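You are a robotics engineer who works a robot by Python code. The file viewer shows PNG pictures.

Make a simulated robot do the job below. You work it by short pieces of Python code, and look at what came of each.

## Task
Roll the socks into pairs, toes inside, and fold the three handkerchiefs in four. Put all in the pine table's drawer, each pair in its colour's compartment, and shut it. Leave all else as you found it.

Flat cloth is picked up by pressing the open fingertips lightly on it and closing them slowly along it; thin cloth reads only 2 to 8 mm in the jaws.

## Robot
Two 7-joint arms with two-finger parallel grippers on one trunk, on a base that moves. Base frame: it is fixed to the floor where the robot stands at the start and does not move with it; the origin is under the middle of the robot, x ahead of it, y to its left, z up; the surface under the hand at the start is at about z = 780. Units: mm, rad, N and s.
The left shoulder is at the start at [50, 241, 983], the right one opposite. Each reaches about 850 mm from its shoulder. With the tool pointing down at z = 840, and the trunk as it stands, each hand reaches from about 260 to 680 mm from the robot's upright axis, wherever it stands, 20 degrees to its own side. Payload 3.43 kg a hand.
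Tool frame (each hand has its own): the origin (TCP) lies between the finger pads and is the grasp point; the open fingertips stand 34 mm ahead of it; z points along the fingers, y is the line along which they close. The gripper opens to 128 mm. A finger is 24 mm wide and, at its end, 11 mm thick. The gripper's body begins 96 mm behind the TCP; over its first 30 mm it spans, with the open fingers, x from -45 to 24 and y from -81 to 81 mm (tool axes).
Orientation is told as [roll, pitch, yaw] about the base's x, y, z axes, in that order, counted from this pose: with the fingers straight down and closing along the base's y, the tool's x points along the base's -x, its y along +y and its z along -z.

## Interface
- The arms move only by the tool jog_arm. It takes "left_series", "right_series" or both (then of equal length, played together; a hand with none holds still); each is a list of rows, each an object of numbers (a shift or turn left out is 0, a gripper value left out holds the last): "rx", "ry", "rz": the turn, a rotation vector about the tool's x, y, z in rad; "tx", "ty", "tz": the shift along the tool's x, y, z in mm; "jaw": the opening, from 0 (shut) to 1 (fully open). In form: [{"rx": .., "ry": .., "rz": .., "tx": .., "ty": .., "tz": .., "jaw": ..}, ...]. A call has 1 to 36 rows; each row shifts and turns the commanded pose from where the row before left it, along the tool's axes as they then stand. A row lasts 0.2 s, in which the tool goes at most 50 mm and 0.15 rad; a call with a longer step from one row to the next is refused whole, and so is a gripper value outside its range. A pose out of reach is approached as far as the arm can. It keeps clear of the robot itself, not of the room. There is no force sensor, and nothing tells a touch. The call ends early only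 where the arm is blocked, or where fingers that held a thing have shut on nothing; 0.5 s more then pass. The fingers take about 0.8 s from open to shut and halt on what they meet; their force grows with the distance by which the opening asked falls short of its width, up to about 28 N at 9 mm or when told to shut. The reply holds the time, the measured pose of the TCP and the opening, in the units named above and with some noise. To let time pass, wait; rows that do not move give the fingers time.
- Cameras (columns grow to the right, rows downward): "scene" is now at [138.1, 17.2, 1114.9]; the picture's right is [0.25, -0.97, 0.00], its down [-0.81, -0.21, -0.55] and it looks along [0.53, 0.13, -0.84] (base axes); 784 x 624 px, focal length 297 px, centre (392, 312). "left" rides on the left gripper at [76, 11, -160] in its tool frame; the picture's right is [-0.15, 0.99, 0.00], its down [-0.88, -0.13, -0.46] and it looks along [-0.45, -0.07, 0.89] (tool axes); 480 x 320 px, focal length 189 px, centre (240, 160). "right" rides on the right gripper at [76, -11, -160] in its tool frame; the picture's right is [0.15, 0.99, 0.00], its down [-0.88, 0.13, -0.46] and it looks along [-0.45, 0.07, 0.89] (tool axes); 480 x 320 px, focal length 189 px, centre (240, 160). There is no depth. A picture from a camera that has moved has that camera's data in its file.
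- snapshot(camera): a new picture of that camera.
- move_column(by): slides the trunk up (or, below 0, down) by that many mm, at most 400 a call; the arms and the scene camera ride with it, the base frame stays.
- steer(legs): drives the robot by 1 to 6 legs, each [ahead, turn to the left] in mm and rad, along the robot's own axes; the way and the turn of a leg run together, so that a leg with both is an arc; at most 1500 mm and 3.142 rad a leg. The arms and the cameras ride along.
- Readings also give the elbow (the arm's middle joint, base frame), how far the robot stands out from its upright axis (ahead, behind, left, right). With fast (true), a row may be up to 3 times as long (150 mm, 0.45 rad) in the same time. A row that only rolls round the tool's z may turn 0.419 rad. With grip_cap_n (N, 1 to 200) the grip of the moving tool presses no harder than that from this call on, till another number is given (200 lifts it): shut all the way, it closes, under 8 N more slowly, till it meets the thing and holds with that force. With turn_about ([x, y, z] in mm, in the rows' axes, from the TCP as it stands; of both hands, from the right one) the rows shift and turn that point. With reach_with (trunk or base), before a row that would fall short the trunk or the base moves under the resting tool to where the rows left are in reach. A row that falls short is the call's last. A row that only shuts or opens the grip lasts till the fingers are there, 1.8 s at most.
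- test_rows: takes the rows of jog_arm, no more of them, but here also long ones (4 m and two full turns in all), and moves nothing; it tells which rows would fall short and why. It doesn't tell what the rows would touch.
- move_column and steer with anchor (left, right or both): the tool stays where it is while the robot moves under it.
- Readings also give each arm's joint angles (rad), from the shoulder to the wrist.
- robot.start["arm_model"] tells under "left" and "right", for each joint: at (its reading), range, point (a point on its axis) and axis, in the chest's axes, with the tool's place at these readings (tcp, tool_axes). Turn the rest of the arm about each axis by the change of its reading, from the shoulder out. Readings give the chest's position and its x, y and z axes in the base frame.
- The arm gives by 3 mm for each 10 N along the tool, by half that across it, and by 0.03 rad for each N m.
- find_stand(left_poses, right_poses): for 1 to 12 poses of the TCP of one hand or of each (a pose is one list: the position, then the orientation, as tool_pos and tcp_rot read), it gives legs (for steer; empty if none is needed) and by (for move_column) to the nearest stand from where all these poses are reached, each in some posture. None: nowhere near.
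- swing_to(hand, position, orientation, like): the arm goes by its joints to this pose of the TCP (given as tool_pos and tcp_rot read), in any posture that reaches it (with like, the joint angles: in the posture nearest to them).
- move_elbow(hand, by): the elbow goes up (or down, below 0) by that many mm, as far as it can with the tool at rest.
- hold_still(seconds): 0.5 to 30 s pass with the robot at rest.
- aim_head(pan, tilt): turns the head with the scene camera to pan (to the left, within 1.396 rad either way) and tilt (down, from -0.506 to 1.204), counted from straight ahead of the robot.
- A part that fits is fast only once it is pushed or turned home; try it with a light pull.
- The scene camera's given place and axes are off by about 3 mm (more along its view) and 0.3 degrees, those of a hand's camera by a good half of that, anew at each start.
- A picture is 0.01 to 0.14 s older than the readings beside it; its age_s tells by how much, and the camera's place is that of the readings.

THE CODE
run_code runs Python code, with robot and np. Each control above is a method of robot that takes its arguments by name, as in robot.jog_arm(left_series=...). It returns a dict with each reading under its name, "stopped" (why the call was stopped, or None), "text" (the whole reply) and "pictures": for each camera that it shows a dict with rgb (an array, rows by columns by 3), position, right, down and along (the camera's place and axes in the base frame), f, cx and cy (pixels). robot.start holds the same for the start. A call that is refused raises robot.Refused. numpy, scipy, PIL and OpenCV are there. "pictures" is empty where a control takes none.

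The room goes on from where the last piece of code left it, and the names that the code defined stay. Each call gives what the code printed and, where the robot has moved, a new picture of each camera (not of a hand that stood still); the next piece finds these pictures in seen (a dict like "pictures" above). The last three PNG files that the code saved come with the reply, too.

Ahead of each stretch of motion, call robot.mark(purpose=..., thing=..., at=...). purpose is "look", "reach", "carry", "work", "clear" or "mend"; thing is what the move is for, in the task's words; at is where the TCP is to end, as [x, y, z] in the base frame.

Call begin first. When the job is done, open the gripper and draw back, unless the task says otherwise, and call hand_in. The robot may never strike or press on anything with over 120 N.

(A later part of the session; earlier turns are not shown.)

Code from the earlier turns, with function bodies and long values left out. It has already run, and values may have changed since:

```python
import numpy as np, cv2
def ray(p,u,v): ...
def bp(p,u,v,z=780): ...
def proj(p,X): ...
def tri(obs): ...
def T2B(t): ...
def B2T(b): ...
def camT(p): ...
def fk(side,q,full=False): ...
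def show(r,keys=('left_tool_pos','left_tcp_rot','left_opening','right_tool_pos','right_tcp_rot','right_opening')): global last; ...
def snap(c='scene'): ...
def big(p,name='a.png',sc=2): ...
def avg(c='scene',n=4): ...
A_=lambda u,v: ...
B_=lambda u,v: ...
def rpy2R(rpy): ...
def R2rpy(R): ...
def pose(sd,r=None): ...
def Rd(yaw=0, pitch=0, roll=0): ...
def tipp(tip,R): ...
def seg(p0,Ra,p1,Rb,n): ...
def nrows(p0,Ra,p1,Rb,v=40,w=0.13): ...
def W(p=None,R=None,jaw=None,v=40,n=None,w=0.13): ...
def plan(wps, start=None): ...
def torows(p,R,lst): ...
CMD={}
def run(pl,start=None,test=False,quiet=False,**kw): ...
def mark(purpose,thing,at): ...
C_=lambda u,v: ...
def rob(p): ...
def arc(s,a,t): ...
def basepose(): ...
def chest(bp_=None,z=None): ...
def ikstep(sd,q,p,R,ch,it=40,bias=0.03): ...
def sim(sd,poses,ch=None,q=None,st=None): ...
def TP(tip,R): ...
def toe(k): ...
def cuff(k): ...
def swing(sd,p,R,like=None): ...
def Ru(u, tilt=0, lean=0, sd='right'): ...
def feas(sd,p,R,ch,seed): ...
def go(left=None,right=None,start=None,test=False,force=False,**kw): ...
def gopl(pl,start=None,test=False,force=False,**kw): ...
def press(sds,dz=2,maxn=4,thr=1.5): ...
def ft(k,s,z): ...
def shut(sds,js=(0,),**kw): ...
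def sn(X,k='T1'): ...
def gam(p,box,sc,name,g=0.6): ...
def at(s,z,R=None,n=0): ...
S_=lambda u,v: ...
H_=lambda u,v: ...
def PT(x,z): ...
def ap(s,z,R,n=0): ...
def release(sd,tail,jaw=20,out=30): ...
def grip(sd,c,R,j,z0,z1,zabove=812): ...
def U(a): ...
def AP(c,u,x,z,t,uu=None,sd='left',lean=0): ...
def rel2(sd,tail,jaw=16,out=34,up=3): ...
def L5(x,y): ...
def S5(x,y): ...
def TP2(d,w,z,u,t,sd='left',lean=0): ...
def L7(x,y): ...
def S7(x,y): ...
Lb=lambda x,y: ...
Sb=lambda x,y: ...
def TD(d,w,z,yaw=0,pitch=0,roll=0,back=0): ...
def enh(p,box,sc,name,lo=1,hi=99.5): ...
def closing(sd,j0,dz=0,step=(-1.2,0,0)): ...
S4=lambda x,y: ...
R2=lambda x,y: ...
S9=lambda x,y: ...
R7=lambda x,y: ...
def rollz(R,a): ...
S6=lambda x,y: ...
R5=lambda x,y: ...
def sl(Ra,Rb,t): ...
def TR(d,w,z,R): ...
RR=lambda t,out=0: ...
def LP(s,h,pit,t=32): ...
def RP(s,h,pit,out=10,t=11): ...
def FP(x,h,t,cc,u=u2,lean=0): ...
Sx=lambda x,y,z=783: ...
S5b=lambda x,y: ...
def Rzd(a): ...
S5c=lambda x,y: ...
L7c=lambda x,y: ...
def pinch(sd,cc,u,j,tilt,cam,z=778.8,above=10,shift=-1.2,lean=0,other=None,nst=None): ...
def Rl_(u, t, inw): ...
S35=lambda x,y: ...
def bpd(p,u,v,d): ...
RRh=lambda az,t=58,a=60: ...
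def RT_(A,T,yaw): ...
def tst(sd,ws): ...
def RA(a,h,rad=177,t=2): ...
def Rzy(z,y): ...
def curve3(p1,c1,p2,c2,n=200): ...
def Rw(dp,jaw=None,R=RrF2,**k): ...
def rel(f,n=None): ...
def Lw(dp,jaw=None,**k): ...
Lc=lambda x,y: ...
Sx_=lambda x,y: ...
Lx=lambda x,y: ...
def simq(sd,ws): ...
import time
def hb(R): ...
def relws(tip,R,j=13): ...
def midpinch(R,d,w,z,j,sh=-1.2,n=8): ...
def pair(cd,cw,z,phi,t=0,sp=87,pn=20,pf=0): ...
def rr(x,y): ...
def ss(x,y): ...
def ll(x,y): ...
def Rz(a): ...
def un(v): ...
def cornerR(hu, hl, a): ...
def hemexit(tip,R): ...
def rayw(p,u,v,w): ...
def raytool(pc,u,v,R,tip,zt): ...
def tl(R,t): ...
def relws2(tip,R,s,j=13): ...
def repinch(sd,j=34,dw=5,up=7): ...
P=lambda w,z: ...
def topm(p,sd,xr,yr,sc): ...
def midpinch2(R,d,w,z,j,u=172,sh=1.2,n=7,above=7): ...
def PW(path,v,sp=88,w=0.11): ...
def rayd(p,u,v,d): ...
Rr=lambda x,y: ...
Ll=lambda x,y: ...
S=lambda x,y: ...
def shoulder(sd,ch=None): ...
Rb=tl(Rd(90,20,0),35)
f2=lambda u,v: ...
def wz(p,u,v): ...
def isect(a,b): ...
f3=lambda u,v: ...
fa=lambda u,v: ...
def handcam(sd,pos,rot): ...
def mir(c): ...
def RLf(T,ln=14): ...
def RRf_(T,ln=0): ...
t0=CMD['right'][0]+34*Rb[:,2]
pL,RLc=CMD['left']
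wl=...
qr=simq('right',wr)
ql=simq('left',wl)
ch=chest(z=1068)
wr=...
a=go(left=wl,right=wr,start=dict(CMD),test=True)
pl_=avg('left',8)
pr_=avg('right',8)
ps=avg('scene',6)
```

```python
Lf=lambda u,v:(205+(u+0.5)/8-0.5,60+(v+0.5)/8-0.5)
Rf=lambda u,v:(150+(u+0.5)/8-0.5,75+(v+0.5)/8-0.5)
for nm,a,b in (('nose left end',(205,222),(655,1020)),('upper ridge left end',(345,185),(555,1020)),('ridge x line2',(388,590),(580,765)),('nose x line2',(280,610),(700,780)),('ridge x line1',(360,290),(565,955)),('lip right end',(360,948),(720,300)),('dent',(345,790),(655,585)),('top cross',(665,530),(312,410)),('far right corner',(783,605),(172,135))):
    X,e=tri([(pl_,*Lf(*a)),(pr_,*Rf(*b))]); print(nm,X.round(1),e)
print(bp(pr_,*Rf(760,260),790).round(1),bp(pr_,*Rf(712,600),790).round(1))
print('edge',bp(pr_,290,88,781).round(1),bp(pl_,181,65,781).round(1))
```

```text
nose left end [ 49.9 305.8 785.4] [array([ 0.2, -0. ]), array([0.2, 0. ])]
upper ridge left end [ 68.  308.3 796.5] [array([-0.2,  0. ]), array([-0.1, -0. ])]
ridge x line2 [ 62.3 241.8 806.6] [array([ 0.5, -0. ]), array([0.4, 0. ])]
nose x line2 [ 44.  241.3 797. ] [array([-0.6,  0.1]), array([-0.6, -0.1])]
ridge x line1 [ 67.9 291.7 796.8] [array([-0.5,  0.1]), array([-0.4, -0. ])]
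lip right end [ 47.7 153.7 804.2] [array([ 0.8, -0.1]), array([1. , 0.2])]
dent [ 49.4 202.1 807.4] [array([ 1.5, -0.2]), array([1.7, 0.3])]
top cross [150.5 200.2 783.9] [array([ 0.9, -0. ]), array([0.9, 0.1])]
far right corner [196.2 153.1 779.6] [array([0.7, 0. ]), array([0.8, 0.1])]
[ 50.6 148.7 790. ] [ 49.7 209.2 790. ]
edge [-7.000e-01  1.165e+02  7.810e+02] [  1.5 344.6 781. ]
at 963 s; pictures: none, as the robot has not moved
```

```python
mark('reach','white handkerchief',[70,225,870])
r=robot.steer(legs=[[65,0]]); show(r)
for sd in('left','right'): CMD[sd]=pose(sd)
RL_=RLf(12,15); RR_=RRf_(12,0)
wl=[W(*TR(68,272,820,RL_),jaw=54,v=15)]; wr=[W(*TR(71,179,822,RR_),jaw=54,v=15)]
a=go(left=wl,right=wr,start=dict(CMD),test=True)
if 'short' not in a['text']:
    r=go(left=wl,right=wr,start=dict(CMD))
pl_=avg('left',8); pr_=avg('right',8)
enh(pl_,(190,60,330,200),7,'l.png'); enh(pr_,(150,60,290,200),7,'r.png')
```

```text
t 964.3 stopped: None
  left T [ 69.1 279.3 869.6] rot [0.546, -0.257, -1.979] open 50.0 q [ 1.8  -0.13 -1.95  1.14  1.5  -0.86 -0.25] elb [-173.  610. 1135.]
  right T [ 72.3 179.1 870. ] rot [-0.525, 0.045, 1.288] open 49.8 q [ 1.26  0.78 -1.15  1.72  0.95 -1.49 -0.72] elb [-251.  -19. 1011.]
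  base T [-525.   427.1] hd -0.007 chest [-522.7  429.8 1073.8]
3 rows: every row is in reach
3 rows: every row is in reach
left err [-0.7 -0.1 -0.3] 0.004
right err [0.3 0.2 0.1] 0.004
t 966.2 stopped: None
  left T [ 60.5 280.7 851.8] rot [0.218, -0.255, -1.887] open 54.1 q [ 1.66 -0.25 -1.79  0.71  1.8  -1.15 -0.65] elb [-178.  573. 1096.]
  right T [ 64.3 179.2 855.4] rot [-0.211, 0.0, 1.311] open 53.7 q [ 1.32  0.66 -1.13  1.42  1.19 -1.65 -0.91] elb [-225.   11. 1018.]
  base T [-524.6  427.1] hd -0.007 chest [-522.5  429.9 1073.8]
at 966 s; pictures: scene, right, left, l.png, r.png
```

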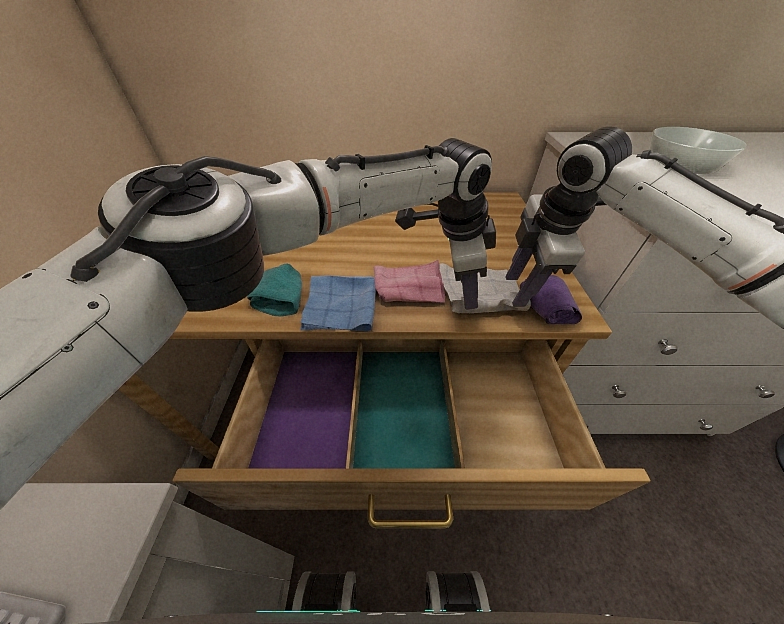

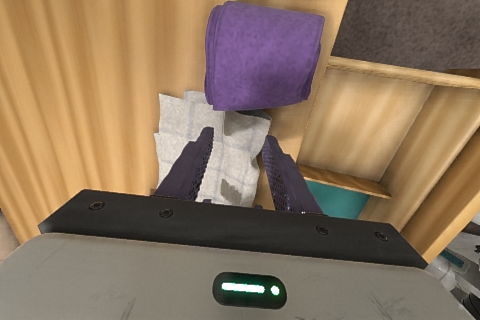

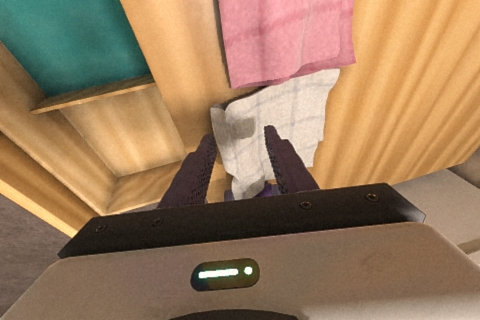

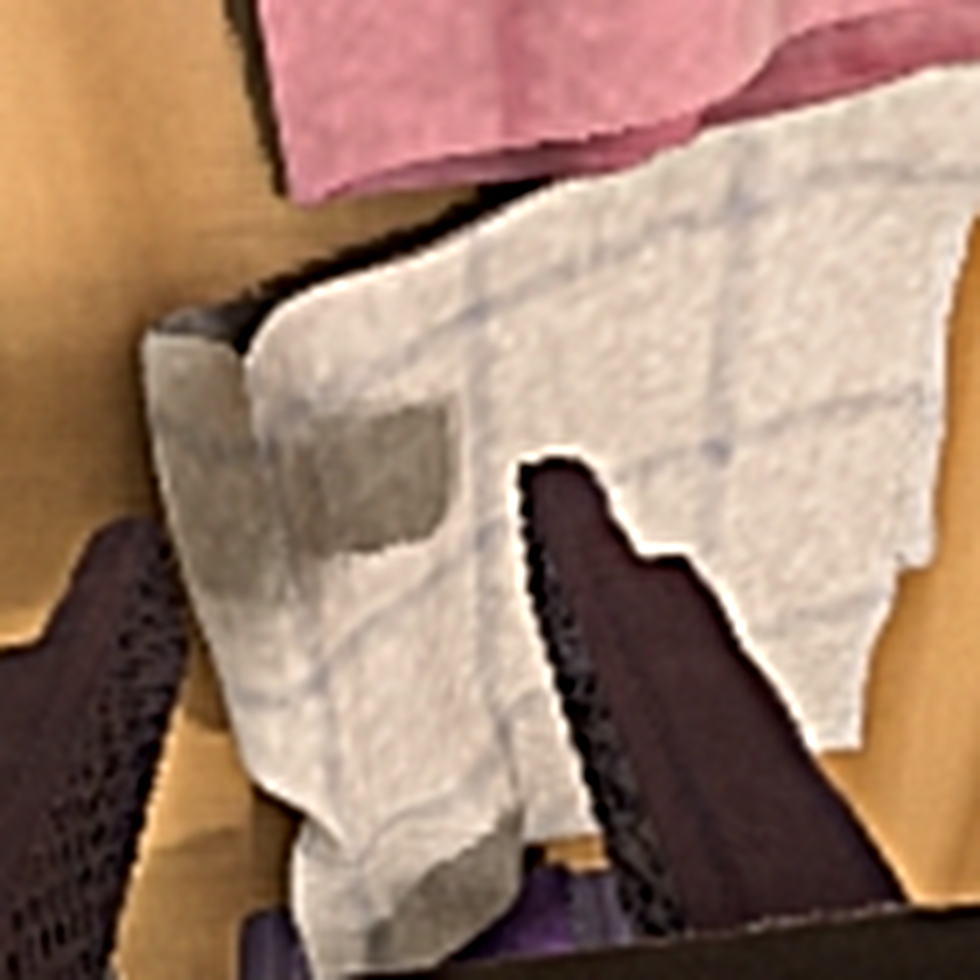

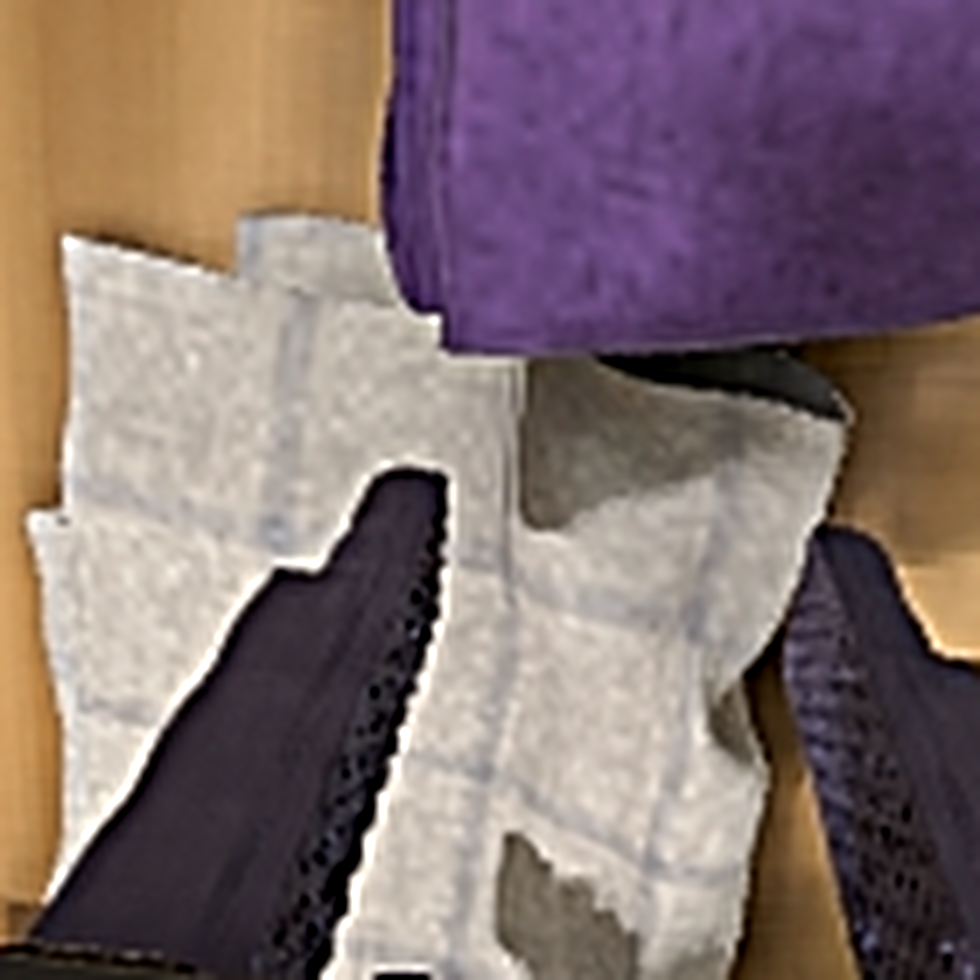

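```python
Lf=lambda u,v:(190+(u+0.5)/7-0.5,60+(v+0.5)/7-0.5)
Rf=lambda u,v:(150+(u+0.5)/7-0.5,60+(v+0.5)/7-0.5)
for nm,a,b in (('ridge x line2',(328,675),(652,868)),('line100 x line2',(485,545),(490,775)),('far right corner',(860,748),(65,237)),('nose',(250,775),(768,775))):
    X,e=tri([(pl_,*Lf(*a)),(pr_,*Rf(*b))]); print(nm,X.round(1),e)
print('L nose',[bp(pl_,*Lf(u,v),z).round(1) for u,v,z in((145,340,786),(160,500,789),(190,610,792),(225,700,796))])
print('R lip',[bp(pr_,*Rf(u,v),z).round(1) for u,v,z in((845,425,804),(822,520,805),(780,620,806))])
print('R ridge line',[bp(pr_,*Rf(u,v),z).round(1) for u,v,z in((735,440,803),(700,630,805))], 'line100',bp(pr_,*Rf(510,580),788).round(1))
```

```text
ridge x line2 [ 61.9 243.  806.1] [array([-0.7,  0.2]), array([-0.7, -0.1])]
line100 x line2 [100.1 245.  783.7] [array([-0.1,  0. ]), array([-0.1, -0. ])]
far right corner [191.7 153.2 782.1] [array([0.6, 0.1]), array([0.8, 0. ])]
nose [ 44.1 220.2 801.7] [array([-0.4,  0.1]), array([-0.4, -0.1])]
L nose [array([ 47.2, 303.5, 786. ]), array([ 42.5, 276.3, 789. ]), array([ 42.3, 254.5, 792. ]), array([ 43.9, 235.2, 796. ])]
R lip [array([ 43.7, 154.1, 804. ]), array([ 44. , 169.8, 805. ]), array([ 47.2, 188.1, 806. ])]
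R ridge line [array([ 60.6, 160.2, 803. ]), array([ 60.4, 193.5, 805. ])] line100 [ 99.3 199.2 788. ]
at 966 s; pictures: none, as the robot has not moved
```

```python
def loopgrip(R,A,j,e,adv=8,n=7,above=14,drift=0):
    # A: inner tip edge of the outer (near) finger, e: unit vector (d,w) towards the cloth
    y=R[:,1]*np.sign(R[:2,1]@e); e3=np.r_[e,0]; A=np.array(A,float); s3=np.array([-e[1],e[0],0])
    C=lambda jj,f: A+e3*adv*f+y*max(jj,3)/2+s3*drift*f
    js=list(np.linspace(j,0,n+1))
    ws=[W(*TR(*(C(j,0)-R[:,2]*above),R),jaw=j,v=12),W(*TR(*C(j,0),R),jaw=j,v=6),W(*TR(*(C(j,0)+e3*1.3),R),jaw=js[1],n=1)]
    for i in range(1,n+1): ws.append(W(*TR(*C(js[i],i/n),R),jaw=js[min(i+1,n)],n=1))
    ws.append(W(*TR(*(C(0,1)+[0,0,1.3]),R),jaw=0,n=1))
    return ws
RR_=RRf_(5,0)
ex=np.array([1.,0])
wl=loopgrip(RL_,(39.5,272,787.2),54,ex,adv=10); wr=loopgrip(RR_,(41.5,178,784.3),58,ex,adv=9)
mark('reach','white handkerchief',wl[1]['p'])
r=go(left=wl,right=wr,start=dict(CMD))
pl_=avg('left',6); pr_=avg('right',6); ps=avg('scene',4)
enh(pl_,(190,60,350,200),7,'l.png'); enh(pr_,(130,60,290,200),7,'r.png'); gam(ps,(425,255,575,335),9,'a.png',1)
```

```text
14 rows: every row is in reach
left err [-0.6  0.   1. ] 0.006
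right err [-0.2  0.3 -0.2] 0.003
t 969.3 stopped: None
  left T [ 43.5 280.8 821.9] rot [0.22, -0.26, -1.881] open 3.1 q [ 1.64 -0.2  -1.84  0.86  1.76 -1.06 -0.54] elb [-172.  588. 1090.]
  right T [ 48.9 178.3 819.4] rot [-0.087, -0.002, 1.312] open 3.2 q [ 1.27  0.63 -1.14  1.34  1.23 -1.68 -0.95] elb [-223.   19. 1006.]
  base T [-524.6  427.1] hd -0.007 chest [-522.6  429.9 1074.3]
at 969 s; pictures: scene, right, left, l.png, r.png, a.png
```

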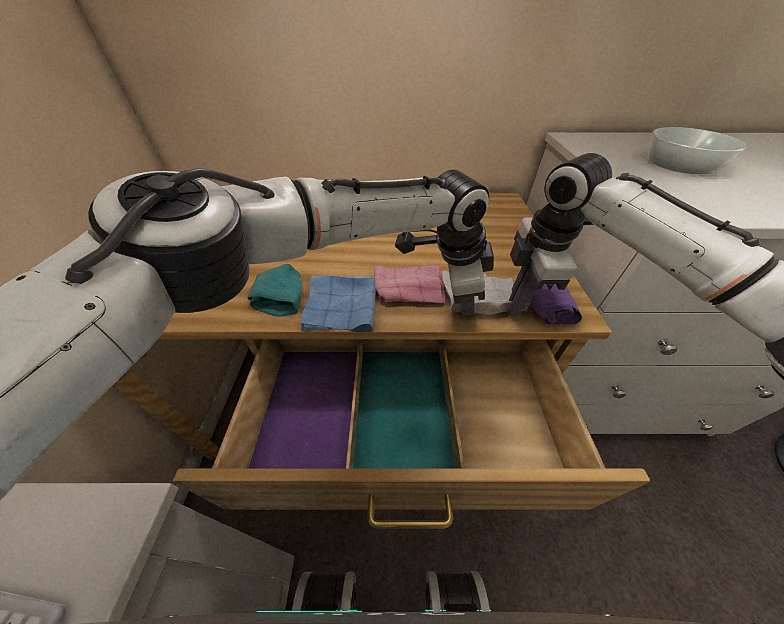

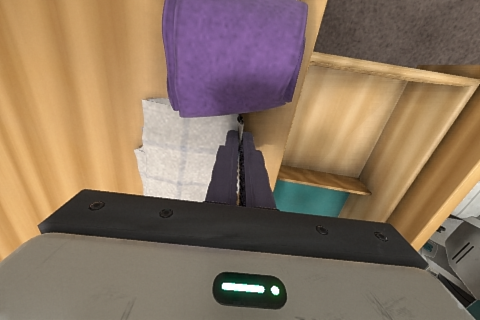

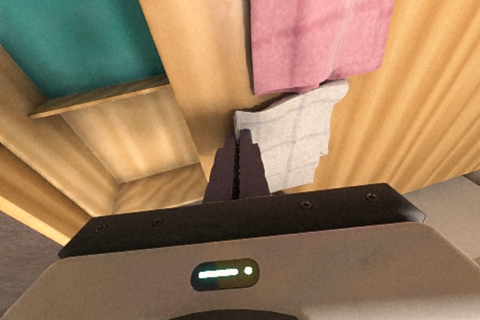

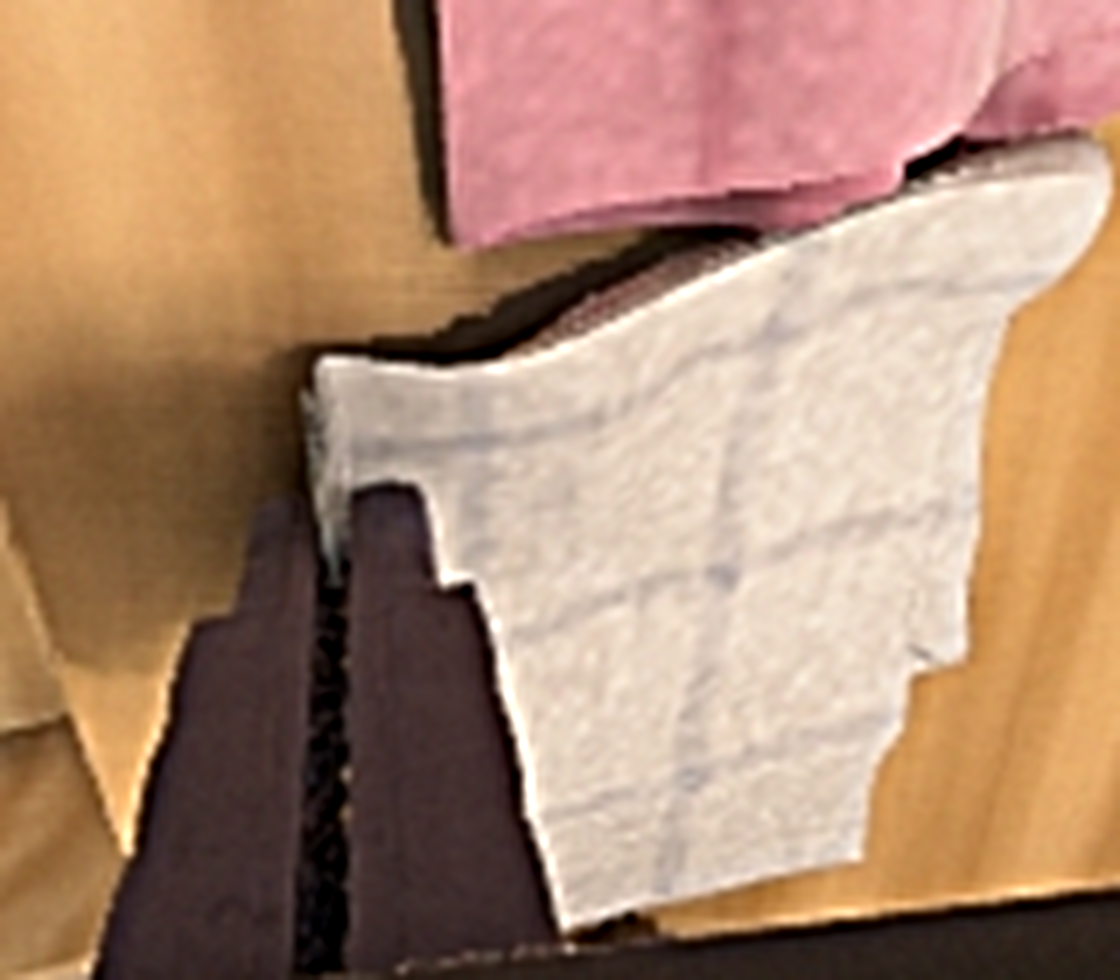

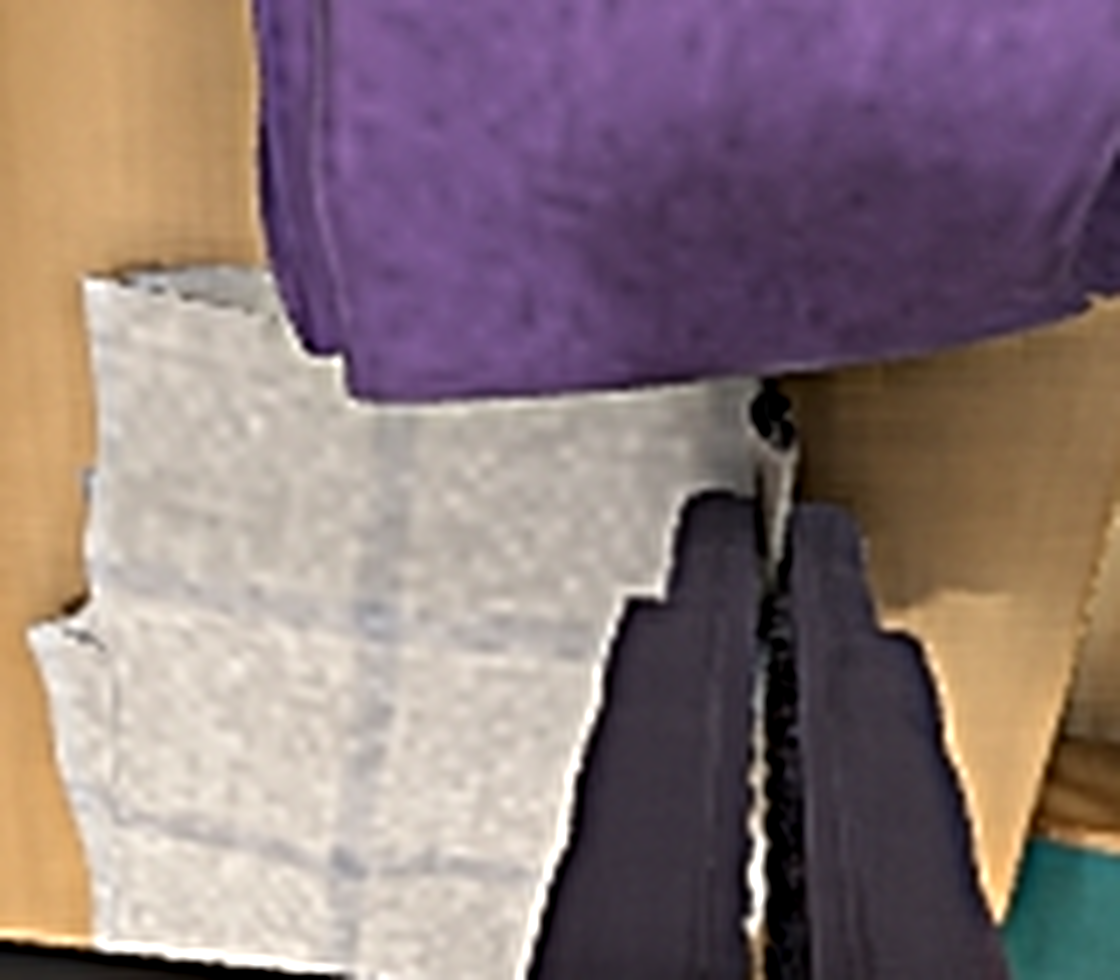

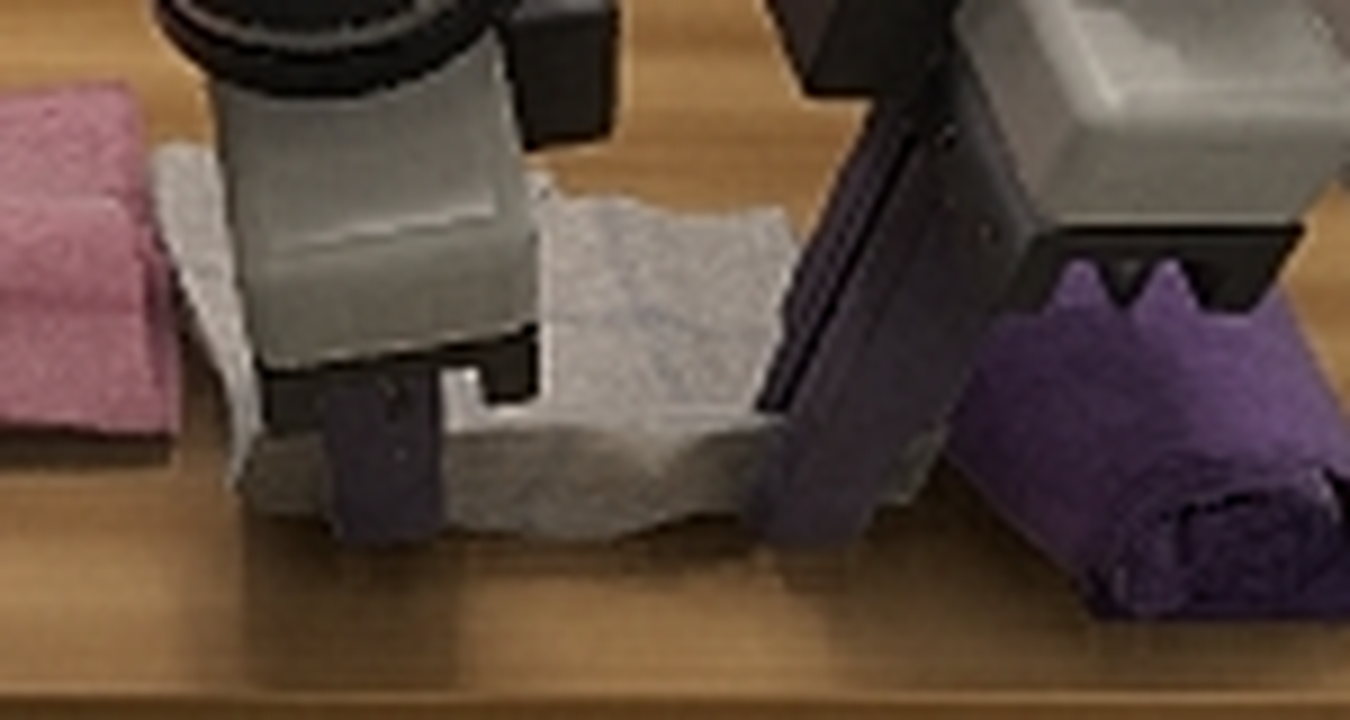

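```python
def DP(d,cw,z,T,sp=94,lnL=17,lnR=0,jaw=None,v=25,n=None,dzL=0,ddL=0):
    return W(*TR(d+ddL,cw+sp/2,z+dzL,RLf(T,lnL)),jaw=jaw,v=v,n=n),W(*TR(d,cw-sp/2,z,RRf_(T,lnR)),jaw=jaw,v=v,n=n)
def DPs(path,**k):
    o=[DP(*p[:4],**{**k,**(p[4] if len(p)>4 else {})}) for p in path]; return [a for a,b in o],[b for a,b in o]
path=[(46,226,792,8,dict(v=8,dzL=2)),(22,228,835,10),(-15,226,878,10),(-45,218,895,10),(-55,200,870,10),(-48,191,800,10),(-35,191,750,12)]
wl,wr=DPs(path,lnL=15,v=22)
lay=[(-25,191,722,14),(-50,191,700,12),(-100,191,650,6),(-146,191,608,0)]
l2,r2=DPs(lay,lnL=15)
print(tst('left',wl+l2),tst('right',wr+r2)); print(simq('left',wl+l2))
a=go(left=wl,right=wr,start=dict(CMD),test=True)
if 'short' not in a['text']:
    mark('carry','white handkerchief',l2[-1]['p'])
    r=go(left=wl,right=wr,start=dict(CMD)); time.sleep(0.5)
    pl_=avg('left',6); pr_=avg('right',6); ps=avg('scene',4)
    enh(pl_,(170,30,350,200),6,'l.png'); enh(pr_,(130,30,310,200),6,'r.png'); gam(ps,(425,300,625,480),6,'a.png',0.8)
```

```text
(28, 'every row is in reach') (29, 'every row is in reach')
[ 1.27350386 -0.21680044 -1.92514911  1.18207329  1.42287657 -0.9408171
 -0.09307647]
19 rows: every row is in reach
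19 rows: every row is in reach
left err [-0.3 -0.5 -0.8] 0.005
right err [-0.2  0.1 -0.3] 0.004
t 973.5 stopped: None
  left T [-42.1 246.3 781.3] rot [0.213, -0.26, -1.881] open 2.9 q [ 1.66 -0.22 -1.94  1.16  1.66 -0.95 -0.19] elb [-174.  582. 1093.]
  right T [-42.2 144.1 783. ] rot [-0.208, -0.004, 1.314] open 3.2 q [ 1.16  1.02 -1.25  1.89  1.21 -1.46 -0.73] elb [-307.  -66. 1007.]
  base T [-524.6  427.1] hd -0.007 chest [-522.4  429.8 1072.8]
at 974 s; pictures: scene, right, left, l.png, r.png, a.png
```

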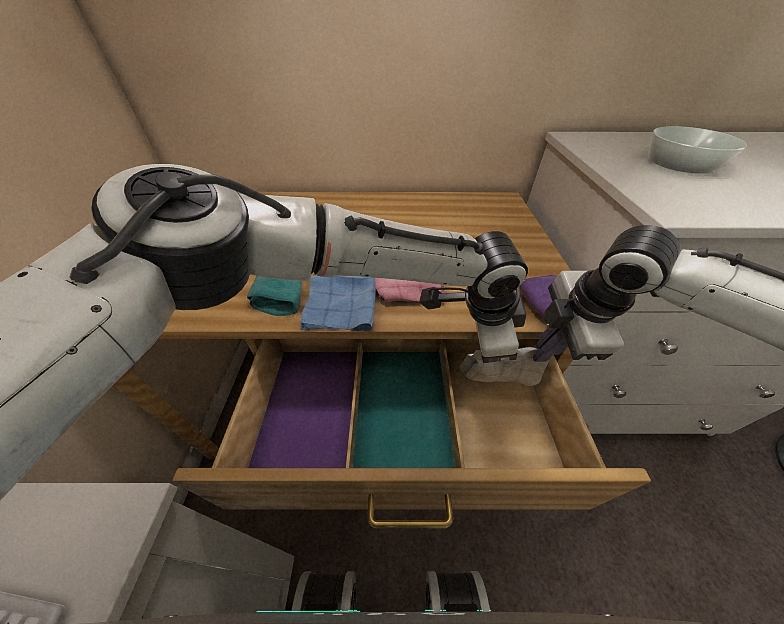

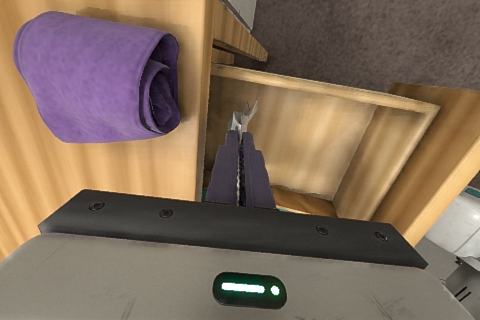

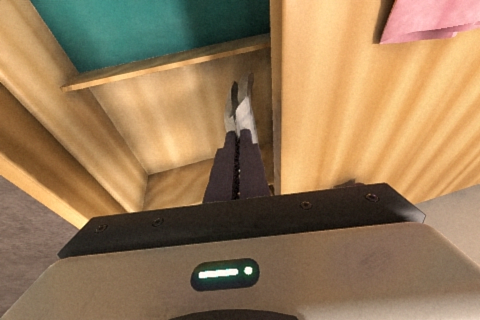

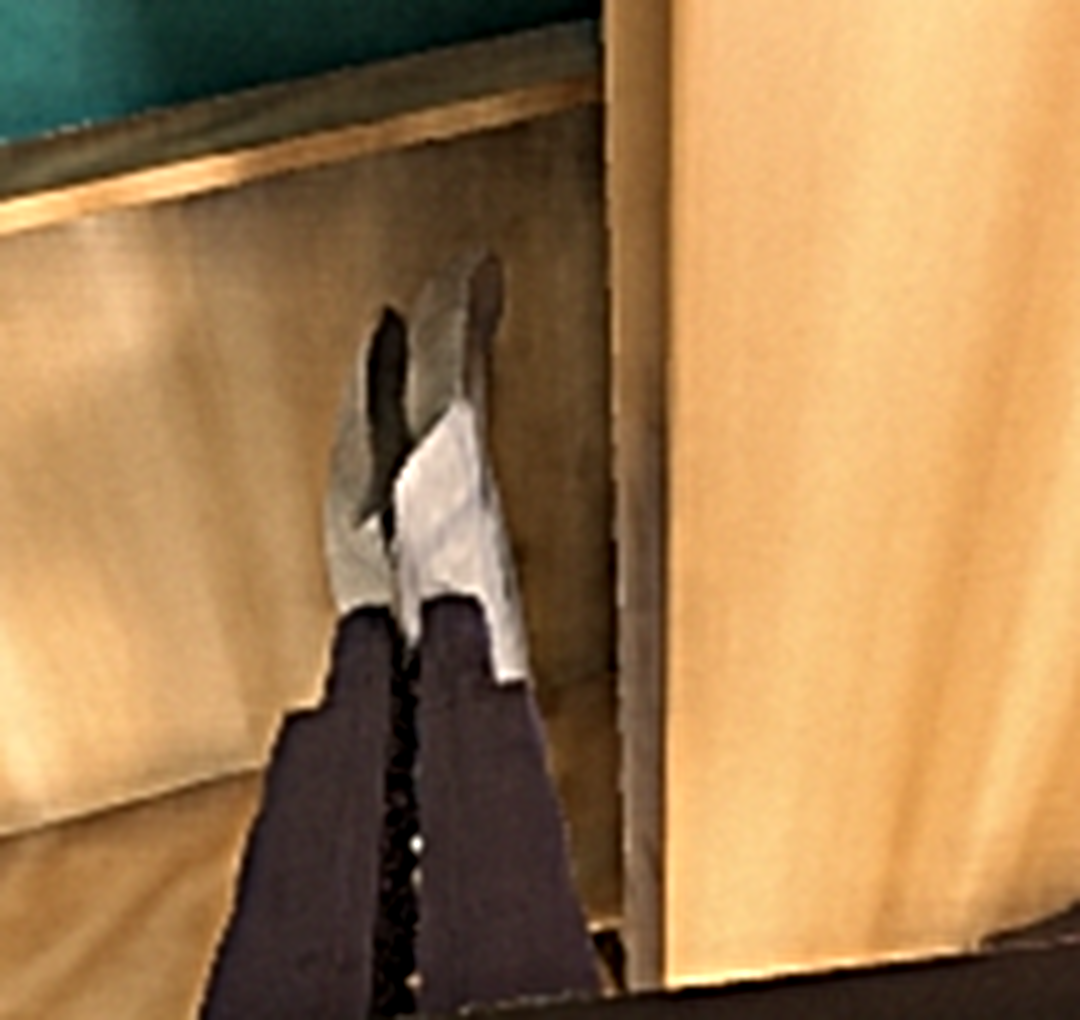

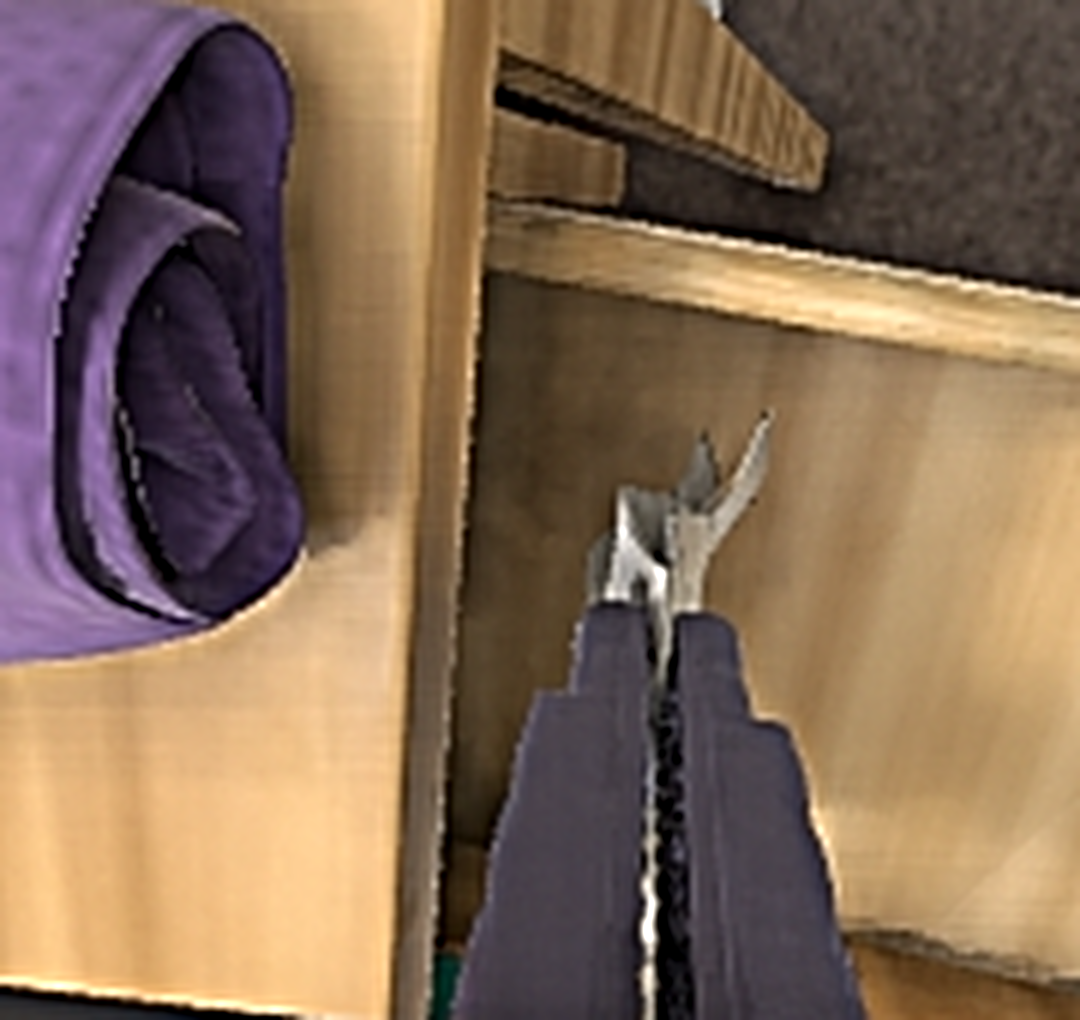

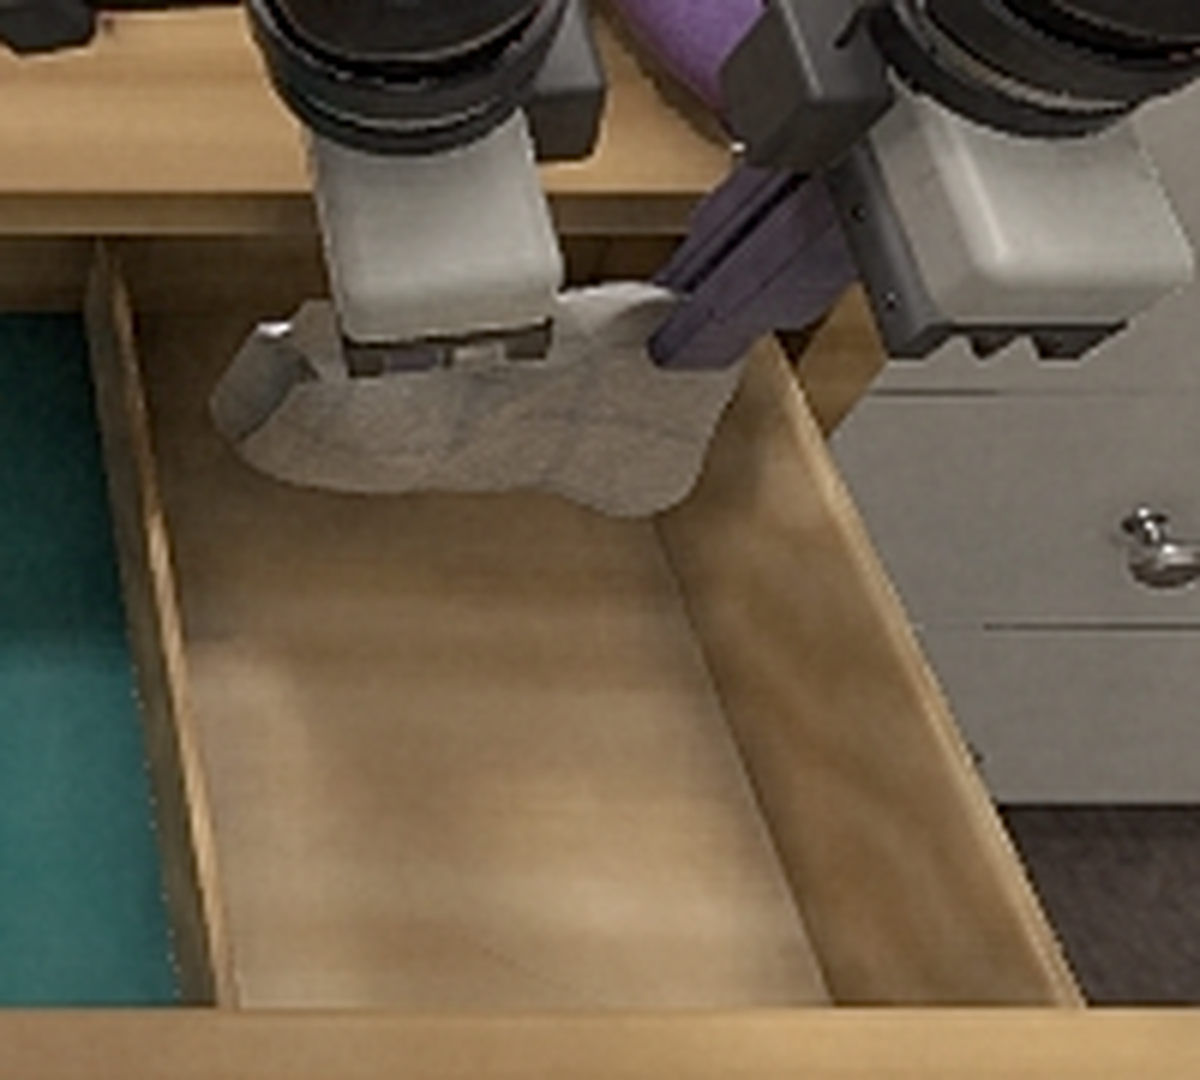

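```python
Lf=lambda u,v:(170+(u+0.5)/6-0.5,30+(v+0.5)/6-0.5)
Rf=lambda u,v:(130+(u+0.5)/6-0.5,30+(v+0.5)/6-0.5)
Sf=lambda u,v:(425+(u+0.5)/6-0.5,300+(v+0.5)/6-0.5)
print('near right',tri([(pr_,*Rf(768,412)),(ps,*Sf(665,512))]))
print('near left',tri([(pl_,*Lf(388,310)),(ps,*Sf(235,440))]))
print('far left',tri([(pl_,*Lf(490,255)),(ps,*Sf(212,410))]))
for z in (625,635): print(z,[bp(ps,*Sf(u,v),z).round() for u,v in((240,450),(350,490),(520,490),(630,515))],bp(pr_,*Rf(768,412),z).round(),bp(pr_,*Rf(703,435),z).round(),bp(pr_,*Rf(600,540),z).round(),bp(pl_,*Lf(388,310),z).round(),bp(pl_,*Lf(490,255),z).round())
print('table edge',bp(pr_,*Rf(430,300),781).round(1),bp(pl_,*Lf(668,400),781).round(1))
print('front inner',bp(ps,*Sf(500,1008),757).round(1), 'right wall floor',bp(ps,*Sf(830,1000),591).round(1),'div',bp(ps,*Sf(238,1000),648).round(1))
print('front R cam',bp(pr_,388,88,757).round(1),'wall-floor',bp(pr_,*Rf(800,335),591).round(1))
```

```text
near right (array([-34.8641575 , 112.66006459, 641.25721396]), [array([-0.4,  0.2]), array([0.3, 0.3])])
near left (array([-15.11458153, 270.88269261, 660.08034885]), [array([0.1, 0.4]), array([-0.2,  0.1])])
far left (array([ 16.70416124, 268.82690552, 631.88341697]), [array([-0., -0.]), array([0., 0.])])
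625 [array([  3., 259., 625.]), array([-15., 220., 625.]), array([-15., 156., 625.]), array([-26., 118., 625.])] [-34. 115. 625.] [-17. 124. 625.] [  8. 158. 625.] [ -9. 259. 625.] [ 19. 267. 625.]
635 [array([ -3., 262., 635.]), array([-21., 224., 635.]), array([-21., 161., 635.]), array([-32., 123., 635.])] [-35. 113. 635.] [-19. 122. 635.] [  5. 156. 635.] [-11. 263. 635.] [ 16. 270. 635.]
table edge [3.00e-01 8.52e+01 7.81e+02] [-2.000e-01  2.949e+02  7.810e+02]
front inner [-235.4  261.6  757. ] right wall floor [-184.4   92.9  591. ] div [-200.7  299.5  648. ]
front R cam [-150.2   68.4  757. ] wall-floor [-35.7  97.1 591. ]
at 974 s; pictures: none, as the robot has not moved
```

```python
lay=[(-18,193,722,18),(-16,193,709,19),(-37,193,701,18),(-64,193,681,15),(-90,193,653,12),(-110,193,626,9),(-123,193,606,7)]
wl,wr=DPs(lay,lnL=15,v=14,dzL=3)
r=go(left=wl,right=wr,start=dict(CMD)); time.sleep(0.3)
pl_=avg('left',6); pr_=avg('right',6); ps=avg('scene',4)
enh(pl_,(190,50,370,200),6,'l.png'); enh(pr_,(110,50,290,200),6,'r.png'); gam(ps,(425,330,625,490),6,'a.png',0.8)
```

```text
17 rows: every row is in reach
left err [-1.2 -0.5  0.3] 0.004
right err [-0.5  0.6  0.6] 0.002
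t 977.8 stopped: None
  left T [-128.2  248.3  641.9] rot [0.127, -0.258, -1.857] open 2.9 q [ 1.36 -0.25 -2.04  1.23  1.36 -0.85  0.04] elb [-184.  577. 1002.]
  right T [-127.7  146.6  640.3] rot [-0.124, 0.0, 1.316] open 3.2 q [ 0.87  1.06 -1.4   1.95  0.98 -1.22 -0.61] elb [-342.  -72.  965.]
  base T [-524.6  427.1] hd -0.007 chest [-522.4  429.9 1071.9]
at 978 s; pictures: scene, right, left, l.png, r.png, a.png
```

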